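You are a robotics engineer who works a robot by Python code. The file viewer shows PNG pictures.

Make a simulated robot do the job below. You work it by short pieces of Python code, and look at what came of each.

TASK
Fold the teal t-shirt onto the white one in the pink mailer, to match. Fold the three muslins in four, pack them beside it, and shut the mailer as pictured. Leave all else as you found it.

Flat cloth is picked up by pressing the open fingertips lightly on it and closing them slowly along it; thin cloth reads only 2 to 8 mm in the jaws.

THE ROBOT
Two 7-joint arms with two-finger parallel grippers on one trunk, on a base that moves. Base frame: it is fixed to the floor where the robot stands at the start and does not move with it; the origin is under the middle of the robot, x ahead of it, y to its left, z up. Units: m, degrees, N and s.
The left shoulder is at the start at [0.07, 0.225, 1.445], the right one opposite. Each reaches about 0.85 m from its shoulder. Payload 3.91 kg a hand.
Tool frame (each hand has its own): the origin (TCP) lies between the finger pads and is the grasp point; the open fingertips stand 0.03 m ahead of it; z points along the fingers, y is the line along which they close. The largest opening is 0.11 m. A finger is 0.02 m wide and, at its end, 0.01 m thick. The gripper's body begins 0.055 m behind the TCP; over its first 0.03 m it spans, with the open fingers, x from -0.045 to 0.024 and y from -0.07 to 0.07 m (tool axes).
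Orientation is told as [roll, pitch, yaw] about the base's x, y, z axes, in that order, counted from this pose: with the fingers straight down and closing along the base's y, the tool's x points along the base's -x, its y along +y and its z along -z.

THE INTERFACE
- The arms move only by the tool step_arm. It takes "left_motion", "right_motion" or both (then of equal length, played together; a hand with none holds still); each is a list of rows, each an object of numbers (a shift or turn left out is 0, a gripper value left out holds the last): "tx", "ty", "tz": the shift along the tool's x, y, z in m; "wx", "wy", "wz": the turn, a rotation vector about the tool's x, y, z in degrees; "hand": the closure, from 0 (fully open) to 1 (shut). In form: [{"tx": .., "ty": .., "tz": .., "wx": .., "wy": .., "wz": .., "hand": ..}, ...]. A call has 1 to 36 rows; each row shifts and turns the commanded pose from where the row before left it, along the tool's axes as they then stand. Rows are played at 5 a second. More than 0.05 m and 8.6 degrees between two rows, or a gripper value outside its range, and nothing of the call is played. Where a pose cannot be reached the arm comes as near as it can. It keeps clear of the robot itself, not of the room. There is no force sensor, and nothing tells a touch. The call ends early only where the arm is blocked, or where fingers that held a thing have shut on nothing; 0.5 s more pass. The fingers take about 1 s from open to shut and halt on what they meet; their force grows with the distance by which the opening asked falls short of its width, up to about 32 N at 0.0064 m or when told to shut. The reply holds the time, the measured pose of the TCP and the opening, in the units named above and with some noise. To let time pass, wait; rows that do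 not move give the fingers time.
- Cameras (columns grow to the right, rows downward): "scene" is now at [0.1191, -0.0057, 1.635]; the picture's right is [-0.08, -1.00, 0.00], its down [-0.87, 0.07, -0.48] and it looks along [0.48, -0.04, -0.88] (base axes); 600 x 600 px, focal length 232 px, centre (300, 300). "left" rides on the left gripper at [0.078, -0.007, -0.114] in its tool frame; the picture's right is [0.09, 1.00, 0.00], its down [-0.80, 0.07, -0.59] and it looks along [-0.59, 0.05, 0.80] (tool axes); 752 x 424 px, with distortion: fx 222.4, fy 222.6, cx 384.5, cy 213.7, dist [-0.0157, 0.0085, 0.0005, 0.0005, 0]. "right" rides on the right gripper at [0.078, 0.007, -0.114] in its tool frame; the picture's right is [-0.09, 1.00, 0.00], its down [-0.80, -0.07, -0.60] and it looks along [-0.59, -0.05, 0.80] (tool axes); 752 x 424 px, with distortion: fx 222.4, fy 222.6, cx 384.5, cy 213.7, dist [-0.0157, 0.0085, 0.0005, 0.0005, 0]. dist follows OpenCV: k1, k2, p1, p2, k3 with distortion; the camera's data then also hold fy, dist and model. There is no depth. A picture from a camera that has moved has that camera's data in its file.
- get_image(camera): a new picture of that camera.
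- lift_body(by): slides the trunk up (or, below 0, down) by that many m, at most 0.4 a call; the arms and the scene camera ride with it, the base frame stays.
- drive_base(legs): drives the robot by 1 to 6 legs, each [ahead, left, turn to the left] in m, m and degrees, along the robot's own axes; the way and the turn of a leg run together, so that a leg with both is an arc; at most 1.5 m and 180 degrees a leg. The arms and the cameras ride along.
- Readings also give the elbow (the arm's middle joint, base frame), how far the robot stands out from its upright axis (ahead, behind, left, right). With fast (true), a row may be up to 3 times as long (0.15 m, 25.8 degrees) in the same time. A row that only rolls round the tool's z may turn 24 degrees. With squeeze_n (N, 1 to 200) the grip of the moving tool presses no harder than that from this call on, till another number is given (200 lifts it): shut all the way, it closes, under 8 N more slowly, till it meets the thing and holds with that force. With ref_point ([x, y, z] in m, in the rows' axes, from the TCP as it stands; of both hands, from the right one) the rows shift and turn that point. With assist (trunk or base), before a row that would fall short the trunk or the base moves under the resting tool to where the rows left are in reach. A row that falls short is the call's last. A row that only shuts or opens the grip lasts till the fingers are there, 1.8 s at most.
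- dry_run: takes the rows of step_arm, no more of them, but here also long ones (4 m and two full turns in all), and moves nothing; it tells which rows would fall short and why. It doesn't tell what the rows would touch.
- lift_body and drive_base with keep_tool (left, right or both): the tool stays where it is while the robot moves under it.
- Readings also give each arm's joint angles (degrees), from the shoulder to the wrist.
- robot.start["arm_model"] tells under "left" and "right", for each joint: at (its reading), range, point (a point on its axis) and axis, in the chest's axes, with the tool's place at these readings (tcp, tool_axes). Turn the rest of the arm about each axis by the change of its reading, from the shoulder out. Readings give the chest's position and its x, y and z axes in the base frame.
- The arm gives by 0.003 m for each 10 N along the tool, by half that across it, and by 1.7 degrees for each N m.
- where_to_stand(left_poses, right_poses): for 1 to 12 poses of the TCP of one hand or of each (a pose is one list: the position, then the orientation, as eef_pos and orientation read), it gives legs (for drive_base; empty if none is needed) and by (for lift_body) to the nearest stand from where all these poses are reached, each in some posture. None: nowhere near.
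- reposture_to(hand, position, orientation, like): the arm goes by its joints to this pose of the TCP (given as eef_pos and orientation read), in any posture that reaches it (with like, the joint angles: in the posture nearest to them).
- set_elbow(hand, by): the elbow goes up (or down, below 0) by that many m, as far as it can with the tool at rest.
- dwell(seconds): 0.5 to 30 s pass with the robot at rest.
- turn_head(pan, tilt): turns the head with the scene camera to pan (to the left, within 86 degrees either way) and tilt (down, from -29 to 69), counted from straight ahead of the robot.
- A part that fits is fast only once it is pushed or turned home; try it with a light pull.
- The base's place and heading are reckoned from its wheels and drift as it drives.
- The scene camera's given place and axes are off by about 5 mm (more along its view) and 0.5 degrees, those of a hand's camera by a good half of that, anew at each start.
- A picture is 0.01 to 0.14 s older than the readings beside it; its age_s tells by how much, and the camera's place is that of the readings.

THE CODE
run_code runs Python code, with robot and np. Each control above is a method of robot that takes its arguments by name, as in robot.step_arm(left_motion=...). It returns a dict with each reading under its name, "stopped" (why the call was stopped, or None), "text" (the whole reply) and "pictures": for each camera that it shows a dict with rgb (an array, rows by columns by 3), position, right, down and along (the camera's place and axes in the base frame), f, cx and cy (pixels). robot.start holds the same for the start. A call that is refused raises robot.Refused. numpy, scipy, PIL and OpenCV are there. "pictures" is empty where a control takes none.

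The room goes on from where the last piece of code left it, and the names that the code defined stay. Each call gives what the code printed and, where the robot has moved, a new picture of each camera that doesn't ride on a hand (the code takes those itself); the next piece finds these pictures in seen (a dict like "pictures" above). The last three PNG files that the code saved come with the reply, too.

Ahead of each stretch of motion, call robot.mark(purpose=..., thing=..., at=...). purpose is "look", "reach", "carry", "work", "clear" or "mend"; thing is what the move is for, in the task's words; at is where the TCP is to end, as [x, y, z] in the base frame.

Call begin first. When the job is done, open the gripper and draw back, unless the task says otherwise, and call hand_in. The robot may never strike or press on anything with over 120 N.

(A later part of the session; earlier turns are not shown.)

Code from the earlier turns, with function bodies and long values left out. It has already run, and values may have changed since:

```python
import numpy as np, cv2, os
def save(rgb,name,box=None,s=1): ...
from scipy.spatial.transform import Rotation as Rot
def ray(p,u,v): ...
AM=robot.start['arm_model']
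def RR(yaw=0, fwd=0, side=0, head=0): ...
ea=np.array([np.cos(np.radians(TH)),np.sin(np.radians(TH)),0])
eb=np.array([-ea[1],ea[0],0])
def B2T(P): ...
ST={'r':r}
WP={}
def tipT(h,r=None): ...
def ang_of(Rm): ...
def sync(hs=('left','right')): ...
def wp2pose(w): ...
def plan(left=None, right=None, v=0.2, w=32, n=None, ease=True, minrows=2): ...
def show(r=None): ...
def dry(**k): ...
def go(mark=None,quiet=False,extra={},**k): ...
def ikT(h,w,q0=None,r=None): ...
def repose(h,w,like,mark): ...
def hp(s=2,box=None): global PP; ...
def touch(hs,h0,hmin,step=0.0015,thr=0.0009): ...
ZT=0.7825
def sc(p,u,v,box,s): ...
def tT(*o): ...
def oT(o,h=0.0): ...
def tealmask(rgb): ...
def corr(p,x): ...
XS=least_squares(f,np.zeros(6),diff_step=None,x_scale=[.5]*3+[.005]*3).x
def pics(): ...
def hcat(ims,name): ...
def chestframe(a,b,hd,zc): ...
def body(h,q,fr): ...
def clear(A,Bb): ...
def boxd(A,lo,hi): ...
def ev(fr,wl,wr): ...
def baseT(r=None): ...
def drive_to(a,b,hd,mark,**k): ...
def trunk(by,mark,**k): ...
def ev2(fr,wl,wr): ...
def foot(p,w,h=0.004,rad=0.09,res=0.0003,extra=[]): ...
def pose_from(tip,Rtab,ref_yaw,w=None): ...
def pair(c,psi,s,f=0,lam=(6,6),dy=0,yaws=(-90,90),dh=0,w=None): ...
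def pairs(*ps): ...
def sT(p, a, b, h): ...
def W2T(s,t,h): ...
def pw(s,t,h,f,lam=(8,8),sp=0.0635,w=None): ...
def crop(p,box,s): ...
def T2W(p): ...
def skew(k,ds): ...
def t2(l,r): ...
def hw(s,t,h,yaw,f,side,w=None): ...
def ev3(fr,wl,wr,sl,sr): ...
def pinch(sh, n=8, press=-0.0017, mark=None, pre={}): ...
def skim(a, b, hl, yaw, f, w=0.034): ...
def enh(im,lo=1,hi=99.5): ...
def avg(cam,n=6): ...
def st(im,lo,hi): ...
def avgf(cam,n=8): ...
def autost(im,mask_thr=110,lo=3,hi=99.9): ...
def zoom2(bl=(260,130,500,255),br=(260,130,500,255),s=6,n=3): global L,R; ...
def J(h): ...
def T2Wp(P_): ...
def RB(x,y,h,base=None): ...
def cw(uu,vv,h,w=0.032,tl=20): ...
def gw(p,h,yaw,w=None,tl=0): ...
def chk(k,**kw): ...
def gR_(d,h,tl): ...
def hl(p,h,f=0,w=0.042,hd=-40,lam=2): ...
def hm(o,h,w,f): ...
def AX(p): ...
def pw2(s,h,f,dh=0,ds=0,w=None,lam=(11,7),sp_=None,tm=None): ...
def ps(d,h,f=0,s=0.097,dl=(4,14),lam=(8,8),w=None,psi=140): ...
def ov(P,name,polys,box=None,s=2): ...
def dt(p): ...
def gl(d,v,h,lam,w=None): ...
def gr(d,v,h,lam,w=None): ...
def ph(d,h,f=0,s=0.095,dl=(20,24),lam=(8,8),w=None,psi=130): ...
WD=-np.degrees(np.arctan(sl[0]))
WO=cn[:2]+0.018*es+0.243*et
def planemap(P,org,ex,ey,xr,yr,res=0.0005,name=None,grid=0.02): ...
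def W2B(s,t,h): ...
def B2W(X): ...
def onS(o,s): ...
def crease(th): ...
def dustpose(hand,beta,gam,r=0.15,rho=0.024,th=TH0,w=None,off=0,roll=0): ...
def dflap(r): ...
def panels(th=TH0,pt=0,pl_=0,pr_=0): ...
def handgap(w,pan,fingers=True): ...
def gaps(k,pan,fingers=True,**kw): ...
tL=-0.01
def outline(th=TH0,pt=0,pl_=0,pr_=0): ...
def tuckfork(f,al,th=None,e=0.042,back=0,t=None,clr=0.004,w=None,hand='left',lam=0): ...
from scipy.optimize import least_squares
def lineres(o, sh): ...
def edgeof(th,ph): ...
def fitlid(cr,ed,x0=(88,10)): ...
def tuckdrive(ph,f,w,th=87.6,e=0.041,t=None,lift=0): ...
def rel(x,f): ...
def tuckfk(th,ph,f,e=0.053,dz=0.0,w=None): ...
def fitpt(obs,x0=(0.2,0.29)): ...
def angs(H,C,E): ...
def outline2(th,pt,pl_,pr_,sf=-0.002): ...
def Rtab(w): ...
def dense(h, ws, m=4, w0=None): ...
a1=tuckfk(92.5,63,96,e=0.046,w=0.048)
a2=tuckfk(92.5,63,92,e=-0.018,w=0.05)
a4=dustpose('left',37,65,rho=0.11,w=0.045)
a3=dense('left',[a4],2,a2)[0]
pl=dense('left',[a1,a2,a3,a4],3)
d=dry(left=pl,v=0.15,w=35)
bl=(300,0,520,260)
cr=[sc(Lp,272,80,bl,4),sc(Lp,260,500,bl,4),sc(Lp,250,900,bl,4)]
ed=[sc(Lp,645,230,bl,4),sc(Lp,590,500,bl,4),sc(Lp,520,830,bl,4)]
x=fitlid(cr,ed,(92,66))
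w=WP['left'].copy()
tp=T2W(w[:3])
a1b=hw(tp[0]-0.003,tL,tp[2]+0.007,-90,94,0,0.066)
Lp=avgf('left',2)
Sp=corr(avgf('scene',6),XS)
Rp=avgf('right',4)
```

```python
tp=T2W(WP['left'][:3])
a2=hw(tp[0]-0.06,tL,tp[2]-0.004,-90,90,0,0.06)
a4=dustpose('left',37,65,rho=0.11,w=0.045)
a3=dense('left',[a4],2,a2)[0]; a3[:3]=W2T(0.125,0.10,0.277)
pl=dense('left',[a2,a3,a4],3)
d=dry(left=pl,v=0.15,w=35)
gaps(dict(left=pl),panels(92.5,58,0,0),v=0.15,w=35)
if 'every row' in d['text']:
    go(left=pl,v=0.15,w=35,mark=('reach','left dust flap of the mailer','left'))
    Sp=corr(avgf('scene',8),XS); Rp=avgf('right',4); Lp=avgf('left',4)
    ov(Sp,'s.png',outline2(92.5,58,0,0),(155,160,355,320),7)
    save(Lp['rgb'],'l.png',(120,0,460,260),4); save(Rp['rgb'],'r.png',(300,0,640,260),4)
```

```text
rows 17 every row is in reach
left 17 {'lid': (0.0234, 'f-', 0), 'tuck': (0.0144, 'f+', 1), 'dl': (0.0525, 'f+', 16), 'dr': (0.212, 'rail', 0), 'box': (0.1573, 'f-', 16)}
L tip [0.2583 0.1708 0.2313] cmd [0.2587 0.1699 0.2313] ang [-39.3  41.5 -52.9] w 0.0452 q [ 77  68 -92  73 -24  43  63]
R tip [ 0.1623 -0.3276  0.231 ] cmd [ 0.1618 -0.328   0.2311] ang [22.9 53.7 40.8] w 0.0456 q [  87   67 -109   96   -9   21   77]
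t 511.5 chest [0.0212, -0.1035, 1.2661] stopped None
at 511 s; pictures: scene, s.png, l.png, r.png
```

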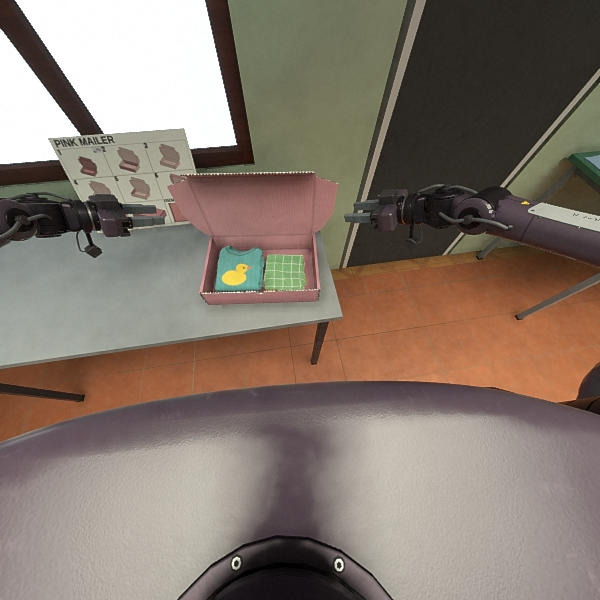

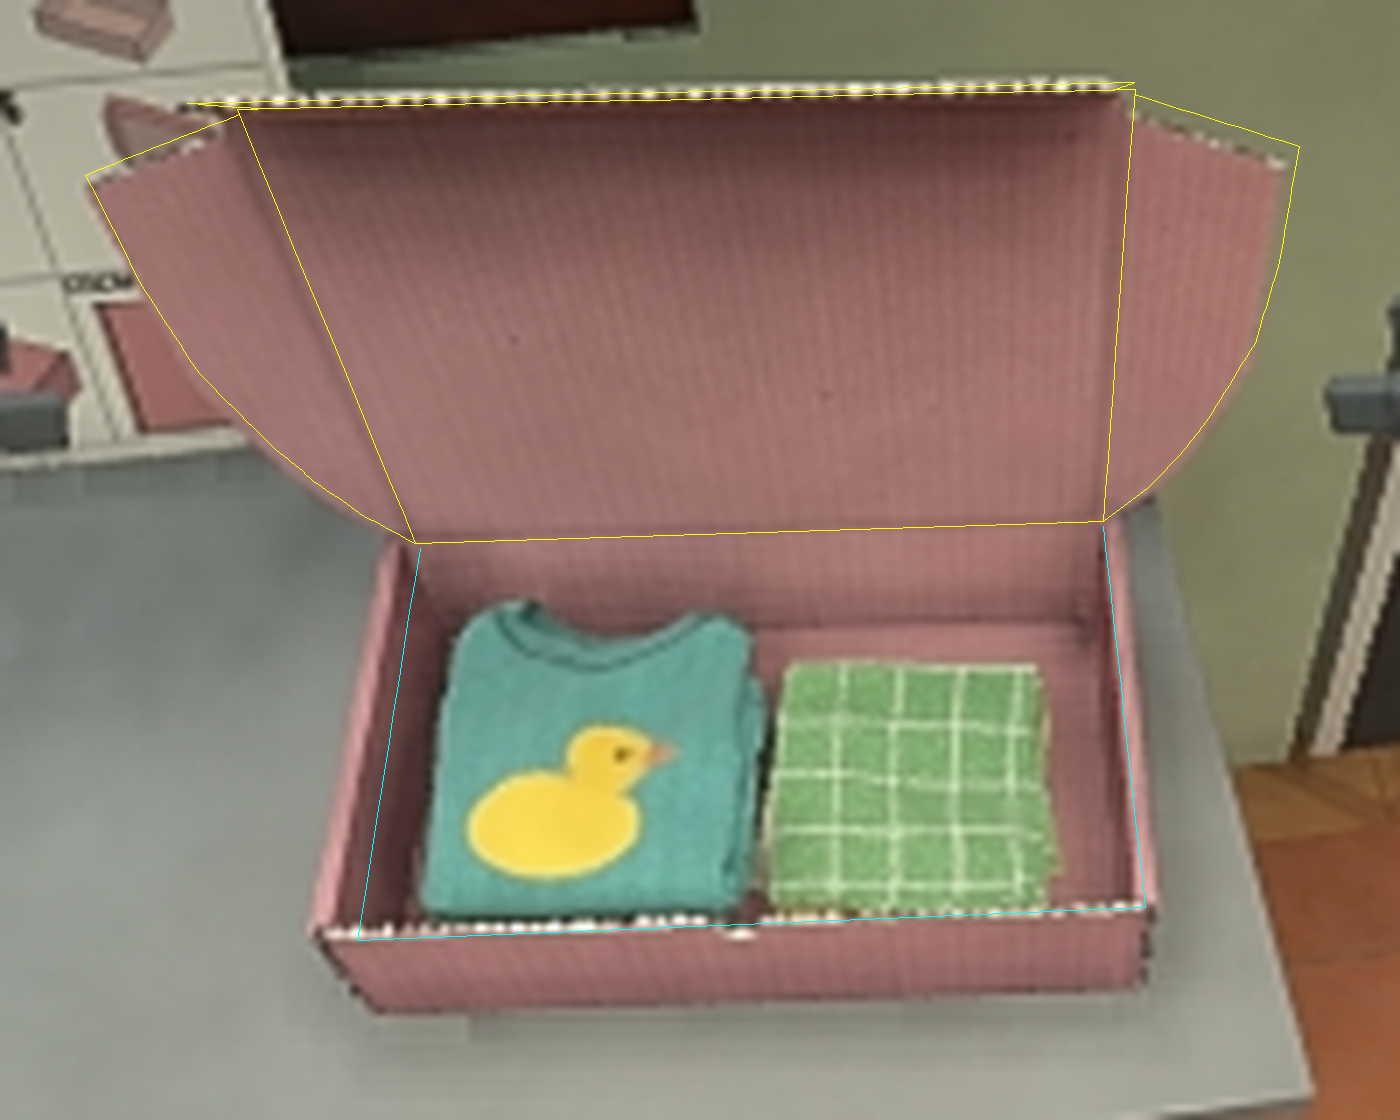

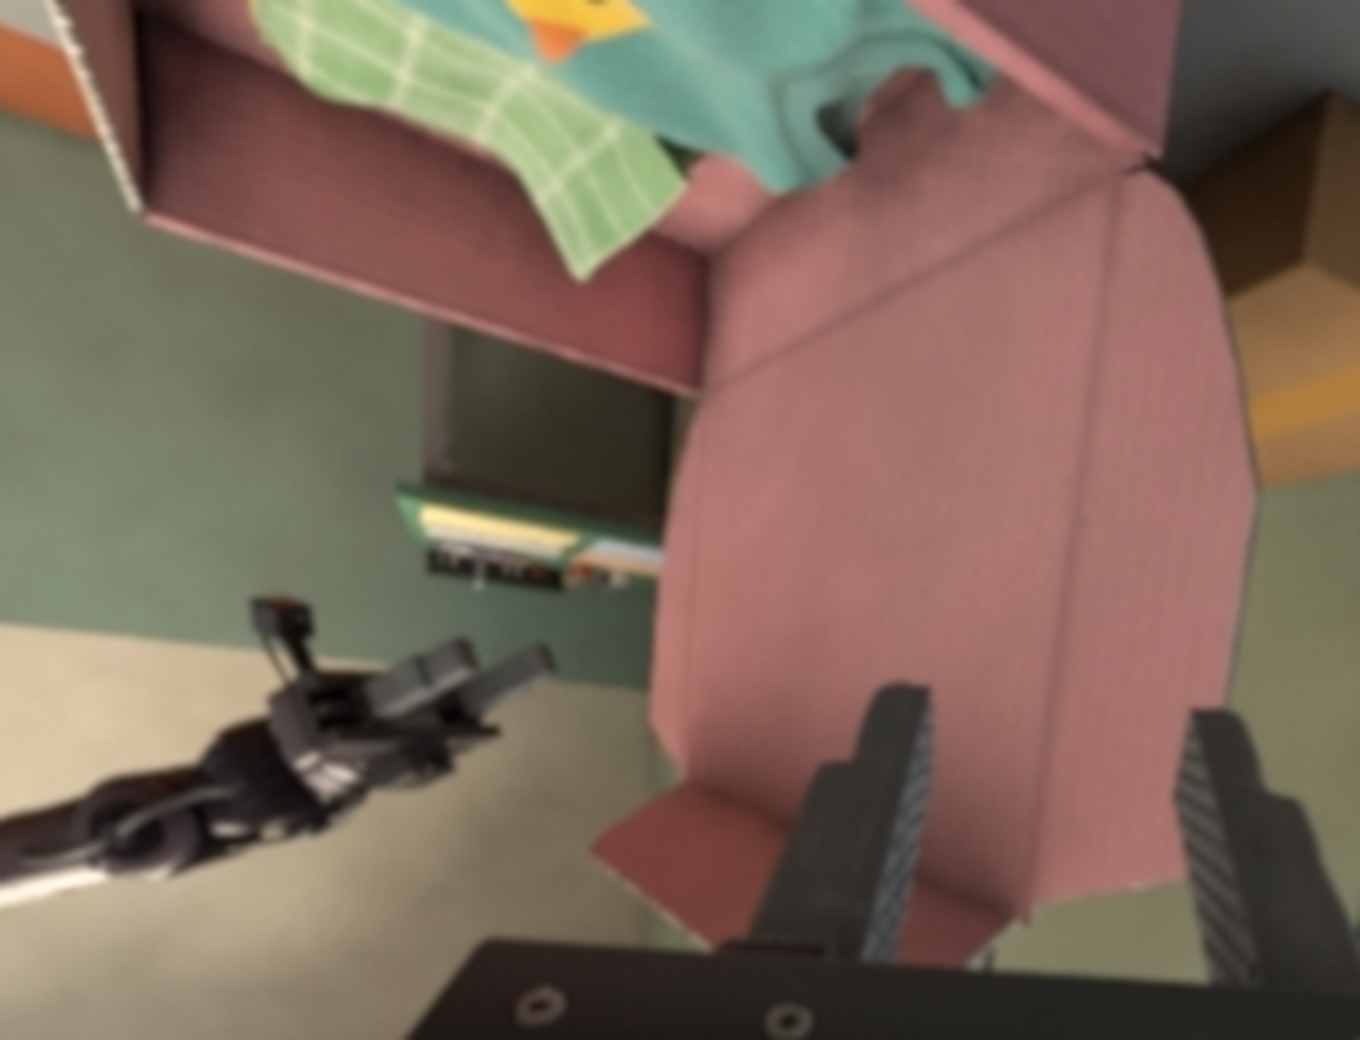

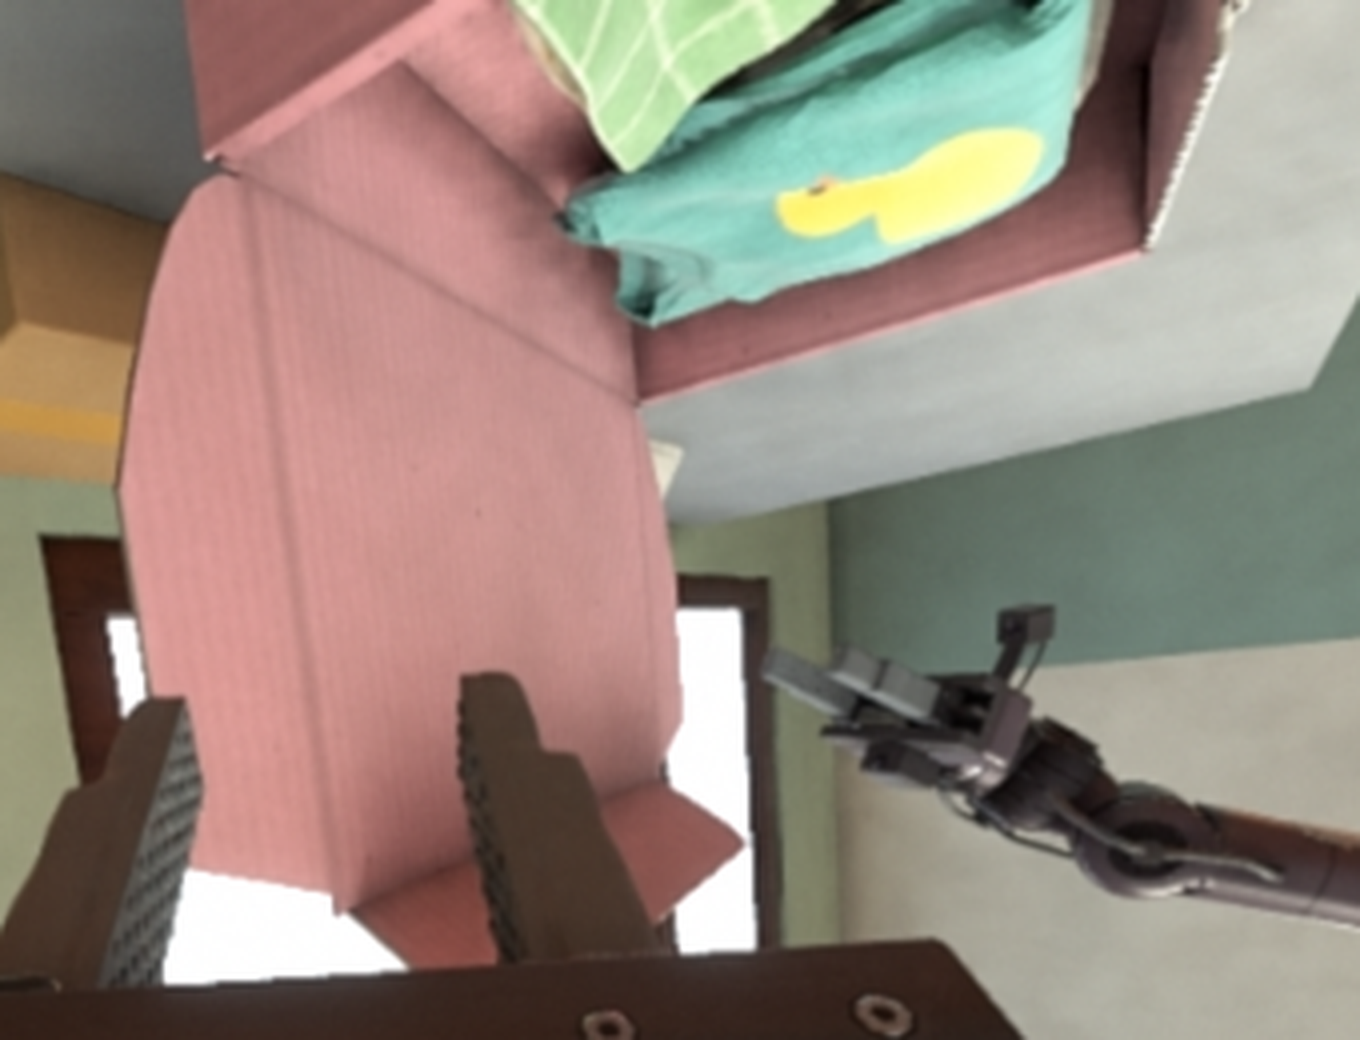

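```python
bl=(120,0,460,260); br=(300,0,640,260); bs=(155,160,355,320)
l=lambda *p:[sc(Lp,u,v,bl,4) for u,v in p]; r_=lambda *p:[sc(Rp,u,v,br,4) for u,v in p]; s_=lambda *p:[sc(Sp,u,v,bs,7) for u,v in p]
OBS={'dcl':l((1118,185),(1085,450),(1055,700),(1032,890)),
 'dcr':r_((250,200),(283,500),(315,750),(335,885))+l((690,700),(687,770)),
 'hinge':l((1100,185),(900,290),(720,385))+r_((260,185),(450,293),(630,398))+s_((500,542),(1000,525)),
 'tc':l((690,785),(780,820),(950,885),(1010,910))+r_((360,905),(460,862),(610,800),(660,785)),
 'del':l((1258,490),(1228,690))+r_((675,570),(682,720))+s_((88,183),(150,300)),
 'der':r_((118,485),(145,690))+l((662,550),(650,715))+s_((1282,163),(1255,320)),
 'rri':l((150,210),(420,300),(695,391))+r_((490,5),(235,168)),
 'rro':r_((435,0),(207,155))+s_((1160,900),(1126,540)),
 'rli':r_((645,400),(900,322),(1140,248))+l((910,5),(1125,155)),
 'rlo':l((945,0),(1160,155))+s_((378,560),(312,920)),
 'front':l((55,0),(137,208))+r_((1232,15),(1150,245))+s_((400,933),(600,926),(1100,908)),
 'te':l((592,850),(715,945))+r_((743,847),(660,918))+s_((300,103),(1000,87)),
 'vl':l((1180,10),(1162,150)),'vr':r_((187,10),(205,150))}
def wray(o):
    org,d=ray(*o); c=B2T(org); q=B2T(org+d/np.linalg.norm(d)); c=np.array(c,float); dd=np.array(q,float)-c; c[2]-=ZT; return c,dd/np.linalg.norm(dd)
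def camid(o): return 0 if o[0] is Lp else 1 if o[0] is Rp else 2
RAYS={k:[(camid(o),)+wray(o) for o in v] for k,v in OBS.items()}
names='a b yaw hh hr Wi Tw A th LL Hd Fd bl br ph FD'.split()
H0=W2T(0.218,-0.075,0)
x0=np.r_[H0[0],H0[1],-9.5,0.078,0.077,0.1675,0.012,0.221,92.5,0.214,0.164,0.064,0,0,58,0.066,np.zeros(18)]
def lines(x):
    a,b,yaw,hh,hr,Wi,Tw,A,th,LL_,Hd,Fd,b1,b2,ph,FD_=x[:16]
    es=np.array([np.cos(np.radians(yaw)),np.sin(np.radians(yaw)),0]); et=np.array([-es[1],es[0],0]); ez=np.array([0,0,1.]); O=np.array([a,b,0]); H=O+hh*ez
    T=np.radians(th); ell=-np.cos(T)*es+np.sin(T)*ez; nn=-np.sin(T)*es-np.cos(T)*ez; cs=lambda g:(np.cos(np.radians(g)),np.sin(np.radians(g)))
    return {'dcl':(H+Hd*et,ell),'dcr':(H-Hd*et,ell),'hinge':(H,et),'tc':(H+LL_*ell,et),'del':(H+Hd*et+Fd*(cs(b1)[0]*et+cs(b1)[1]*nn),ell),'der':(H-Hd*et+Fd*(-cs(b2)[0]*et+cs(b2)[1]*nn),ell),
     'rri':(O+hr*ez-Wi*et,es),'rro':(O+hr*ez-(Wi+Tw)*et,es),'rli':(O+hr*ez+Wi*et,es),'rlo':(O+hr*ez+(Wi+Tw)*et,es),'front':(O+hr*ez-A*es,et),'te':(H+LL_*ell+FD_*(cs(ph)[0]*ell+cs(ph)[1]*nn),et),
     'vl':(O+(Wi+Tw)*et+0.002*es,ez),'vr':(O-(Wi+Tw)*et+0.002*es,ez)}
def resid(x,det=False):
    Ls=lines(x); out=[]; cc=x[16:].reshape(3,6); D={}
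    for k,rs in RAYS.items():
        p,u=Ls[k]; D[k]=[]
        for ci,c,d in rs:
            c=c+cc[ci,:3]; d=d+np.cross(cc[ci,3:],d); n=np.cross(d,u); n/=np.linalg.norm(n)
            e=(p-c)@n; out.append(e/(0.0012 if ci==2 else 0.0008)); D[k].append(round(e*1000,1))
    sg=np.array([[.002]*3+[.004]*3]*2+[[.003]*3+[.004]*3]); out+=list((cc/sg).ravel())+[x[12]/4,x[13]/4]
    return D if det else np.array(out)
s=least_squares(resid,x0,x_scale='jac',loss='soft_l1'); XB=s.x
cov=np.linalg.inv(s.jac.T@s.jac)
for n_,v,e in zip(names,XB,np.sqrt(np.diag(cov))): print(n_,round(v,4),'+-',round(e,4))
print(XB[16:].reshape(3,6).round(4)); print(resid(XB,True)); print(T2W([XB[0],XB[1],0]))
```

```text
a 0.2844 +- 0.0022
b -0.0901 +- 0.0017
yaw -10.1174 +- 0.2285
hh 0.0741 +- 0.0021
hr 0.0737 +- 0.0019
Wi 0.1702 +- 0.001
Tw 0.0096 +- 0.001
A 0.221 +- 0.0012
th 90.2546 +- 0.2983
LL 0.2189 +- 0.0014
Hd 0.1647 +- 0.0009
Fd 0.0653 +- 0.0009
bl -1.2955 +- 0.83
br 0.3676 +- 0.7392
ph 55.0507 +- 1.5644
FD 0.0661 +- 0.0009
[[-0.0013  0.0005 -0.0007  0.0036  0.005   0.0048]
 [ 0.0009  0.0001  0.0007 -0.0033  0.0005 -0.0065]
 [ 0.0007 -0.0014  0.      0.0011 -0.002  -0.0082]]
{'dcl': [np.float64(0.5), np.float64(0.0), np.float64(-0.2), np.float64(-0.4)], 'dcr': [np.float64(0.1), np.float64(-0.9), np.float64(-0.4), np.float64(0.8), np.float64(0.1), np.float64(0.5)], 'hinge': [np.float64(-0.5), np.float64(-0.4), np.float64(-0.2), np.float64(-0.0), np.float64(0.5), np.float64(0.5), np.float64(1.4), np.float64(-0.5)], 'tc': [np.float64(-1.0), np.float64(-0.1), np.float64(1.3), np.float64(1.0), np.float64(0.3), np.float64(0.4), np.float64(-0.5), np.float64(-4.2)], 'del': [np.float64(0.1), np.float64(-0.1), np.float64(0.4), np.float64(-0.3), np.float64(-0.5), np.float64(-0.3)], 'der': [np.float64(-0.1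), np.float64(-1.0), np.float64(0.2), np.float64(-2.2), np.float64(0.3), np.float64(0.7)], 'rri': [np.float64(0.4), np.float64(0.3), np.float64(-0.5), np.float64(0.5), np.float64(0.2)], 'rro': [np.float64(-0.2), np.float64(-0.2), np.float64(0.1), np.float64(-1.4)], 'rli': [np.float64(0.0), np.float64(-0.1), np.float64(-0.0), np.float64(0.1), np.float64(0.9)], 'rlo': [np.float64(-1.1), np.float64(-0.2), np.float64(1.1), np.float64(0.2)], 'front': [np.float64(0.6), np.float64(0.2), np.float64(-0.9), np.float64(-0.2), np.float64(0.5), np.float64(0.3), np.float64(-0.3)], 'te': [np.float64(0.5), np.float64(-0.2), np.float64(0.4), np.float64(-0.8), np.float64(0.6), np.float64(-0.6)], 'vl': [np.float64(0.1), np.float64(0.0)], 'vr': [np.float64(0.5), np.float64(0.4)]}
[ 0.226  -0.0779  0.    ]
at 511 s; pictures: none, as the robot has not moved
```

```python
WO_old,WD_old=WO.copy(),WD
WD=float(XB[2]); WO=XB[:2]-0.22*np.array([np.cos(np.radians(WD)),np.sin(np.radians(WD))])
HG=np.array([0.22,0.0745]); TC=0.0; LL=0.219; HW=0.165; FD=0.066; TH0=90.3; FDd=0.0653
cc=XB[16:].reshape(3,6)
def onlid(o,th=90.3):
    c,d=wray(o); ci=camid(o); c=c+cc[ci,:3]; d=d+np.cross(cc[ci,3:],d)
    c2=np.array(T2W(c)); d2=np.array(T2W(c+d*10))-c2; T=np.radians(th); ell=np.array([-np.cos(T),0,np.sin(T)]); nn=np.array([-np.sin(T),0,-np.cos(T)]); H=np.array([HG[0],0,HG[1]])
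    p=c2+d2*((H-c2)@nn)/(d2@nn); return round(float((p-H)@ell),4),round(float(abs(p[1])-HW),4)
print([onlid(o) for o in l((1125,172),(1148,167),(1175,188),(1200,230),(1230,335),(1258,490),(1228,690),(1180,878),(1035,903),(1030,920),(1012,918))])
print([onlid(o) for o in r_((232,175),(200,185),(175,220),(148,305),(118,485),(145,690),(190,870),(332,892),(335,912),(355,910))])
print([onlid(o) for o in s_((88,183),(1282,163))],[onlid(o) for o in l((650,718))],[onlid(o) for o in r_((682,720))])
print(WO,WD,T2W(tipT('left')),T2W(tipT('right')))
```

```text
[(0.0003, 0.0028), (0.0022, 0.0122), (0.0113, 0.0238), (0.0248, 0.035), (0.0536, 0.0502), (0.0925, 0.0662), (0.141, 0.0659), (0.1911, 0.059), (0.2122, 0.0011), (0.2181, -0.0004), (0.2198, -0.0096)]
[(0.0014, 0.0062), (0.0089, 0.0203), (0.0213, 0.0319), (0.0457, 0.046), (0.0918, 0.0647), (0.1418, 0.0659), (0.19, 0.0597), (0.2104, 0.0002), (0.2172, -0.0), (0.2193, -0.0108)]
[(0.191, 0.0637), (0.1901, 0.065)] [(0.187, 0.0745)] [(0.1873, 0.0593)]
[ 0.06786829 -0.05147108] -10.117372475583636 [0.1484 0.2523 0.2313] [ 0.1415 -0.2553  0.231 ]
at 511 s; pictures: none, as the robot has not moved
```

```python
def dflap(r): return np.interp(r,[0,0.002,0.010,0.023,0.05,0.092,0.19,0.212],[0.003,0.012,0.022,0.034,0.048,0.0655,0.0655,0.0])
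def lidf(th):
    T=np.radians(th); return np.array([HG[0],0,HG[1]]),np.array([-np.cos(T),0,np.sin(T)]),np.array([-np.sin(T),0,-np.cos(T)])
def panels(th,pt,pl_,pr_):
    H,ell,nn=lidf(th); ey=np.array([0,1.,0]); o={}
    o['lid']=np.array([H+r*ell+y*ey for r in np.linspace(0,LL,45) for y in np.linspace(-HW,HW,67)])
    dt_=np.cos(np.radians(pt))*ell+np.sin(np.radians(pt))*nn
    o['tuck']=np.array([H+LL*ell+d*dt_+y*ey for d in np.linspace(0,FD,14) for y in np.linspace(-HW,HW,67)])
    for nm,sg,p in (('dl',1,pl_),('dr',-1,pr_)):
        dv=np.cos(np.radians(p))*sg*ey+np.sin(np.radians(p))*nn
        o[nm]=np.array([H+r*ell+sg*HW*ey+f*dflap(r)*dv for r in np.linspace(0,0.212,54) for f in np.linspace(0,1,18)])
    w=[]
    for h in np.linspace(0,0.075,14):
        w+=[(s,t,h) for s in (-0.003,0.223) for t in np.linspace(-0.18,0.18,72)]+[(s,t,h) for t in (-0.18,-0.17,0.17,0.18) for s in np.linspace(-0.003,0.223,46)]
    o['box']=np.array(w); return o
def outline2(th,pt,pl_,pr_):
    H,ell,nn=lidf(th); ey=np.array([0,1.,0])
    ps_=[[H+HW*ey,H+HW*ey+LL*ell,H-HW*ey+LL*ell,H-HW*ey,H+HW*ey]]
    d=np.cos(np.radians(pt))*ell+np.sin(np.radians(pt))*nn; c=H+LL*ell
    ps_.append([c+HW*ey,c+HW*ey+FD*d,c-HW*ey+FD*d,c-HW*ey])
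    for sg,p in ((1,pl_),(-1,pr_)):
        dv=np.cos(np.radians(p))*sg*ey+np.sin(np.radians(p))*nn
        ps_.append([H+r*ell+sg*HW*ey+dflap(r)*dv for r in (0,0.002,0.01,0.023,0.05,0.092,0.19,0.212)])
    return [([W2T(*x) for x in p],'yellow') for p in ps_]+[([W2T(*x) for x in [(0.22,0.17,0.074),(-0.001,0.17,0.074),(-0.001,-0.17,0.074),(0.22,-0.17,0.074)]],'cyan')]
def dfk(hand,beta,b,w,e=0.043,gap=0.0,gam=65,r=0.145,th=90.3,lat=0.0):
    # fork on a dust flap: flap angle beta, hand azimuth b, the flap's edge on the rear pad e behind the tips
    sg=1 if hand=='right' else -1; H,ell,nn=lidf(th); out=np.array([0,-sg,0.])
    dd=lambda a:np.cos(np.radians(a))*out+np.sin(np.radians(a))*nn; m=np.sin(np.radians(b))*out-np.cos(np.radians(b))*nn
    E=H+r*ell+HW*out-0.0015*nn+FDd*dd(beta)
    p=E-e*dd(b)-m*(w/2-0.0015-gap)+lat*out
    Rw=Rot.from_euler('y',th-90,degrees=True).as_matrix()@RR(0,gam,0,sg*(90-b))
    return pose_from(W2T(*p),Rot.from_euler('z',WD,degrees=True).as_matrix()@Rw,WP[hand][3],w)
wf=0.020
kin={h:dense(h,[dfk(h,0,24,0.03,gap=0.010,lat=0.055),dfk(h,0,17,0.022,gap=0.004,lat=0.025),dfk(h,0,15,wf,gap=0.002)],2) for h in ('left','right')}
fold=[(0,20),(12,32),(25,45),(40,60),(55,73),(70,85),(85,96),(100,107)]
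kf={h:[dfk(h,be,b,wf) for be,b in fold] for h in ('left','right')}
for h in kin:
    for x in kin[h]+kf[h]: print(h,T2W(x[:3]),np.round(x[3:],3))
d=dry(**{h:kin[h]+kf[h] for h in kin},v=0.08,w=20)
gaps(kin,panels(90.3,55,0,0),v=0.08,w=20)
sl,sr=J('left'),J('right')
for i,(a_,b_) in enumerate(zip(kin['left']+kf['left'],kin['right']+kf['right'])):
    e=ev3(ST['r'],a_,b_,sl,sr); sl,sr=e[3],e[4]
    j=i-len(kin['left']); g=''
    if j>=0: g={k:(round(v[0],3),v[1]) for k,v in handgap(b_,panels(90.3,55,fold[j][0],fold[j][0])).items() if k in('lid','tuck','dr')}
    print(e,g)
```

```text
left [0.2091 0.2519 0.2231] [-4.8259e+01  3.5497e+01 -5.7565e+01  3.6000e-02]
left [0.2366 0.2446 0.2194] [-5.9731e+01  2.6888e+01 -6.1575e+01  3.0000e-02]
left [0.2341 0.229  0.2194] [-6.6603e+01  2.0798e+01 -6.3009e+01  2.5000e-02]
left [0.2296 0.2126 0.2195] [-7.4090e+01  1.4090e+01 -6.4078e+01  2.2000e-02]
left [0.2279 0.1991 0.2195] [-7.6324e+01  1.2077e+01 -6.4309e+01  2.1000e-02]
left [0.2271 0.1871 0.2195] [-7.8594e+01  1.0029e+01 -6.4506e+01  2.0000e-02]
left [0.229  0.187  0.2195] [-6.7637e+01  1.9876e+01 -6.3185e+01  2.0000e-02]
left [0.2243 0.1879 0.2195] [-4.6518e+01  3.8288e+01 -5.7205e+01  2.0000e-02]
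left [0.2191 0.1878 0.2195] [-3.1285e+01  5.0467e+01 -4.7994e+01  2.0000e-02]
left [0.2133 0.1862 0.2195] [-1.9656e+01  5.8299e+01 -3.5704e+01  2.0000e-02]
left [0.2074 0.1818 0.2196] [-1.2263e+01  6.2034e+01 -2.4376e+01  2.0000e-02]
left [0.203  0.1751 0.2196] [-6.5620e+00  6.3912e+01 -1.3649e+01  2.0000e-02]
left [0.2009 0.1667 0.2196] [-1.7900e+00  6.4645e+01 -3.7090e+00  2.0000e-02]
left [0.2016 0.1581 0.2196] [2.8720e+00 6.4551e+01 6.2580e+00 2.0000e-02]
right [ 0.207  -0.2491  0.2231] [2.7262e+01 5.2034e+01 4.4834e+01 3.6000e-02]
right [ 0.2366 -0.2446  0.2194] [3.1895e+01 5.0011e+01 4.8652e+01 3.0000e-02]
right [ 0.2337 -0.2321  0.2194] [3.5469e+01 4.7276e+01 5.1292e+01 2.5000e-02]
right [ 0.2296 -0.2126  0.2195] [3.9469e+01 4.4103e+01 5.3811e+01 2.2000e-02]
right [ 0.2277 -0.1991  0.2195] [4.0700e+01 4.3106e+01 5.4504e+01 2.1000e-02]
right [ 0.2271 -0.1871  0.2195] [4.1972e+01 4.2067e+01 5.5185e+01 2.0000e-02]
right [ 0.229  -0.187   0.2195] [3.6013e+01 4.6851e+01 5.1660e+01 2.0000e-02]
right [ 0.2243 -0.1879  0.2195] [2.4995e+01 5.4933e+01 4.2273e+01 2.0000e-02]
right [ 0.2191 -0.1878  0.2195] [1.6363e+01 6.0117e+01 3.1245e+01 2.0000e-02]
right [ 0.2133 -0.1862  0.2195] [8.6400e+00 6.3345e+01 1.7976e+01 2.0000e-02]
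right [ 0.2074 -0.1818  0.2196] [2.8720e+00 6.4551e+01 6.2580e+00 2.0000e-02]
right [ 0.203  -0.1751  0.2196] [-2.2150e+00  6.4613e+01 -4.6140e+00  2.0000e-02]
right [ 0.2009 -0.1667  0.2196] [-7.0110e+00  6.3801e+01 -1.4549e+01  2.0000e-02]
right [ 0.2016 -0.1581  0.2196] [-1.2263e+01  6.2034e+01 -2.4376e+01  2.0000e-02]
rows 35 left hand would fall short: row 7, 9 (row 7: the arm is stretched; short by 0.008 m and 2.0 degrees; another posture of the arm reaches the last pose; with assist the robot looks for a place from which the rows are in reach)
left 12 {'lid': (0.0155, 'f-', 11), 'tuck': (0.0635, 'g-', 11), 'dl': (0.0, 'f-', 7), 'dr': (0.3428, 'f-', 11), 'box': (0.1356, 'f-', 11)}
right 12 {'lid': (0.0155, 'f+', 11), 'tuck': (0.0635, 'g+', 11), 'dl': (0.3428, 'f+', 11), 'dr': (0.0, 'f+', 7), 'box': (0.1356, 'f+', 11)}
(0, 0, 0.34, [81, 47, -102, 42, -21, 62, 61], [85, 53, -108, 74, -8, 34, 76]) 
(7, 0, 0.34, [75, 27, -109, 7, 0, 82, 76], [84, 44, -108, 60, -7, 45, 75]) 
(9, 0, 0.34, [76, 26, -110, 7, 0, 84, 75], [84, 42, -109, 57, -7, 48, 74]) 
(10, 0, 0.34, [76, 25, -111, 7, 0, 86, 74], [84, 39, -109, 55, -7, 51, 73]) 
(7, 0, 0.34, [76, 24, -111, 7, 0, 86, 74], [84, 38, -109, 55, -7, 50, 73]) 
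(6, 0, 0.34, [76, 23, -111, 7, 0, 86, 74], [84, 36, -109, 54, -7, 51, 73]) 
(0, 0, 0.34, [78, 22, -108, 6, -27, 83, 51], [84, 40, -108, 60, -7, 43, 75]) {'lid': (0.014, 'f+'), 'tuck': (0.062, 'g+'), 'dr': (0.0, 'f+')}
(0, 0, 0.34, [77, 25, -59, 6, -75, 38, 5], [83, 46, -106, 75, -6, 24, 79]) {'lid': (0.013, 'f+'), 'tuck': (0.059, 'rail'), 'dr': (0.0, 'f+')}
(0, 0, 0.34, [42, 31, -4, 56, -70, -6, 20], [82, 50, -105, 87, -5, 4, 84]) {'lid': (0.013, 'f+'), 'tuck': (0.051, 'rail'), 'dr': (0.0, 'f+')}
(0, 0, 0.318, [27, 27, 2, 78, -56, -19, 31], [80, 51, -104, 95, -4, -18, 90]) {'lid': (0.013, 'f+'), 'tuck': (0.045, 'rail'), 'dr': (0.001, 'f+')}
(0, 0, 0.26, [19, 23, 2, 91, -41, -31, 34], [79, 47, -102, 100, -5, -38, 96]) {'lid': (0.013, 'f+'), 'tuck': (0.043, 'rail'), 'dr': (0.002, 'g-')}
(0, 0, 0.204, [15, 21, -5, 98, -22, -41, 31], [75, 41, -97, 100, -10, -55, 103]) {'lid': (0.014, 'f+'), 'tuck': (0.042, 'rail'), 'dr': (0.002, 'f-')}
(0, 0, 0.15, [16, 22, -17, 100, 3, -49, 27], [69, 34, -89, 96, -15, -69, 106]) {'lid': (0.014, 'f+'), 'tuck': (0.038, 'rail'), 'dr': (0.001, 'g-')}
(0, 0, 0.079, [23, 23, -34, 96, 31, -56, 21], [65, 26, -83, 89, -15, -81, 106]) {'lid': (0.009, 'f+'), 'tuck': (0.029, 'rail'), 'dr': (0.001, 'f-')}
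at 511 s; pictures: scene
```

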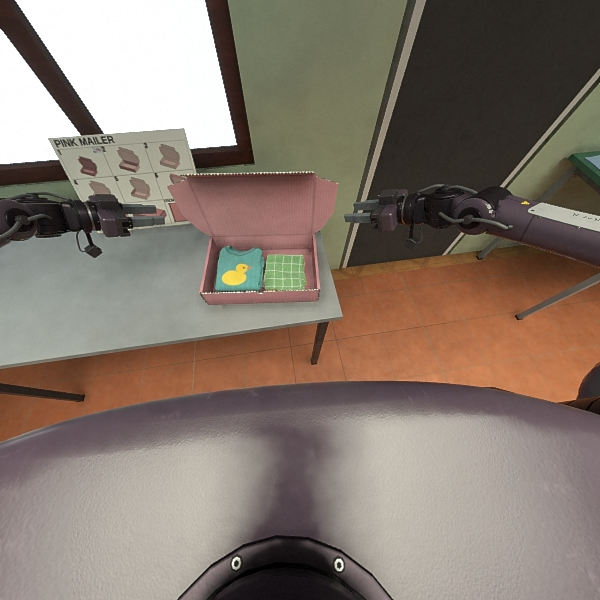

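```python
print(AM['left']['range'], baseT())
def vp(hand,th,beta,b,g,w=0.052,r=0.17,lv=0.04,off=0.0,ds=0.0):
    # front fingertip on the dust flap's outer face (lever lv), the other finger over the lid's top
    sg=1 if hand=='right' else -1; H,ell,nn=lidf(th); out=np.array([0,-sg,0.])
    dd=lambda a:np.cos(np.radians(a))*out+np.sin(np.radians(a))*nn; m=dd(b-90); nf=dd(beta-90)
    Rw=Rot.from_euler('y',th-90,degrees=True).as_matrix()@RR(0,90-g,0,sg*(90-b)); x=Rw[:,0]
    P=H+r*ell+HW*out-0.0015*nn+lv*dd(beta)+0.0015*nf
    sup=0.009*abs(x@nf)+max(0,0.007*(m@nf))
    p=P+(sup+off)*nf+m*w/2+np.array([ds,0,0])
    return pose_from(W2T(*p),Rot.from_euler('z',WD,degrees=True).as_matrix()@Rw,WP[hand][3],w)
def fgr(th,ph,d1=0.042,d2=0.036,t=0.0,da=0.0,db=0.0):
    # front V grip: one tip on the lid's top d1 behind the crease, one on the tuck flap's outer face d2 below it
    H,ell,nn=lidf(th); C=H+LL*ell-0.0015*nn; c,s=np.cos(np.radians(ph)),np.sin(np.radians(ph))
    A=C-d1*ell-(0.0015+da)*nn; B=C+d2*(c*ell+s*nn)+(0.0015+db)*(s*ell-c*nn)
    v=A-B; f=np.degrees(np.arctan2(v[2],v[0])); M=(A+B)/2
    return hw(M[0],t,M[2],-90,f,0,float(np.linalg.norm(v)))
seqD=[(90,52,20,45),(90,75,8,48),(88,97,-3,48),(70,97,-12,42),(50,97,-20,34),(27,97,-28,25)]
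def seqs(h): return [dfk(h,0,24,0.03,lat=0.055),dfk(h,0,15,wf)]+[dfk(h,be,b,wf) for be,b in fold]+[dfk(h,52,72,0.03,e=-0.02)]+[vp(h,*x) for x in seqD]
def frame_at(a,b,hd,dz=0):
    r=ST['r']; a0,b0,h0=baseT(); Rz=Rot.from_euler('z',hd-h0,degrees=True).as_matrix(); c=np.array(r['chest position'])+(a-a0)*ea+(b-b0)*eb+[0,0,dz]
    return {'chest axes':np.array(r['chest axes'])@Rz.T,'chest position':c}
def evalstand(a,b,hd,dz=0,v=False):
    fr=frame_at(a,b,hd,dz); sl,sr=J('left'),J('right'); E=[];Q=[]
    for a_,b_ in zip(seqs('left'),seqs('right')):
        e=ev3(fr,a_,b_,sl,sr); sl,sr=e[3],e[4]; E.append(e[:3]); Q.append(e[3]+e[4])
        if v: print(e)
    E=np.array(E); Q=np.array(Q); print((a,b,hd,dz),'err',E[:,0].max(),E[:,1].max(),'clear',E[:,2].min(),'min elbow',Q[:,3].min(),Q[:,10].min(),'max step',np.abs(np.diff(Q[1:10],axis=0)).max(),np.abs(np.diff(Q[11:],axis=0)).max())
for a in (-0.425,-0.39,-0.36):
    for dz in (0,-0.06):
        b=-0.0901+(0.2844-a)*np.tan(np.radians(10.1))
        evalstand(a,round(b,3),-10.1,dz)
evalstand(-0.39,0.03,-10.1,0,True)
```

```text
[[-66.0, 170.0], [-23.0, 147.0], [-147.0, 147.0], [2.0, 144.0], [-84.0, 84.0], [-115.0, 115.0], [-172.0, 172.0]] [-0.4246807  -0.06021857 -7.7       ]
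(-0.425, np.float64(0.036), -10.1, 0) err 0.0 0.0 clear 0.079 min elbow 24 29 max step 23 39
(-0.425, np.float64(0.036), -10.1, -0.06) err 0.0 0.0 clear 0.079 min elbow 24 26 max step 23 41
(-0.39, np.float64(0.03), -10.1, 0) err 0.0 0.0 clear 0.079 min elbow 44 45 max step 22 30
(-0.39, np.float64(0.03), -10.1, -0.06) err 0.0 0.0 clear 0.079 min elbow 40 44 max step 23 35
(-0.36, np.float64(0.025), -10.1, 0) err 0.0 0.0 clear 0.079 min elbow 54 56 max step 23 27
(-0.36, np.float64(0.025), -10.1, -0.06) err 0.0 0.0 clear 0.079 min elbow 49 49 max step 28 32
(0, 0, 0.34, [79, 49, -98, 55, -23, 53, 59], [84, 49, -111, 57, -6, 54, 72])
(0, 0, 0.34, [82, 40, -102, 49, -23, 60, 57], [85, 41, -112, 52, -6, 60, 71])
(0, 0, 0.34, [80, 44, -99, 55, -22, 52, 60], [85, 44, -111, 57, -6, 53, 72])
(0, 0, 0.34, [76, 53, -93, 72, -17, 33, 67], [85, 53, -109, 73, -5, 34, 77])
(0, 0, 0.34, [73, 59, -91, 85, -12, 14, 75], [84, 58, -108, 86, -3, 14, 81])
(0, 0, 0.318, [70, 61, -90, 97, -8, -8, 81], [83, 60, -107, 97, -2, -8, 87])
(0, 0, 0.26, [68, 59, -90, 103, -5, -28, 86], [81, 58, -106, 103, -2, -28, 92])
(0, 0, 0.204, [67, 55, -89, 105, -4, -46, 91], [79, 54, -103, 106, -4, -46, 99])
(0, 0, 0.15, [65, 48, -87, 104, -5, -62, 95], [74, 47, -96, 104, -11, -62, 106])
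(0, 0, 0.079, [62, 40, -83, 100, -5, -76, 97], [66, 39, -85, 100, -15, -76, 107])
(0, 0, 0.298, [61, 70, -86, 115, -2, -28, 82], [64, 70, -89, 115, -1, -29, 83])
(0, 0, 0.34, [94, 41, -104, 56, -49, 43, 51], [94, 41, -104, 57, -48, 42, 52])
(0, 0, 0.34, [99, 31, -116, 47, -50, 56, 43], [99, 32, -116, 48, -49, 55, 44])
(0, 0, 0.326, [100, 26, -123, 44, -47, 65, 37], [100, 26, -123, 45, -46, 64, 38])
(0, 0, 0.317, [101, 46, -118, 74, -35, 47, 28], [101, 46, -118, 74, -34, 47, 28])
(0, 0, 0.31, [98, 57, -120, 89, -22, 39, 10], [98, 57, -121, 89, -22, 39, 11])
(0, 0, 0.301, [92, 60, -126, 94, -10, 34, -13], [92, 60, -127, 94, -10, 33, -13])
(-0.39, 0.03, -10.1, 0) err 0.0 0.0 clear 0.079 min elbow 44 45 max step 22 30
at 511 s; pictures: none, as the robot has not moved
```

```python
Lp0,Rp0,Sp0=Lp,Rp,Sp
drive_to(-0.385,0.029,-10.1,('reach','dust flaps of the mailer','left'),keep_tool='both')
Sp=corr(avgf('scene',8),XS); Rp=avgf('right',4); Lp=avgf('left',4)
ov(Sp,'s.png',outline2(90.3,55,0,0),(180,160,380,330),6)
ov(Lp,'l.png',outline2(90.3,55,0,0),bl,4); ov(Rp,'r.png',outline2(90.3,55,0,0),br,4)
```

```text
base [-0.387  0.027 -9.9  ]
L tip [0.2582 0.1705 0.2309] cmd [0.2582 0.1705 0.2309] ang [-40.   40.9 -53. ] w 0.0452 q [ 72  74 -88  93 -19  28  69]
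R tip [ 0.1617 -0.3279  0.2309] cmd [ 0.1617 -0.3279  0.2309] ang [22.8 53.5 40.8] w 0.0456 q [  88   73 -108   92  -13   33   72]
t 514.3 chest [0.0514, -0.0099, 1.2661] stopped None
at 514 s; pictures: scene, s.png, l.png, r.png
```

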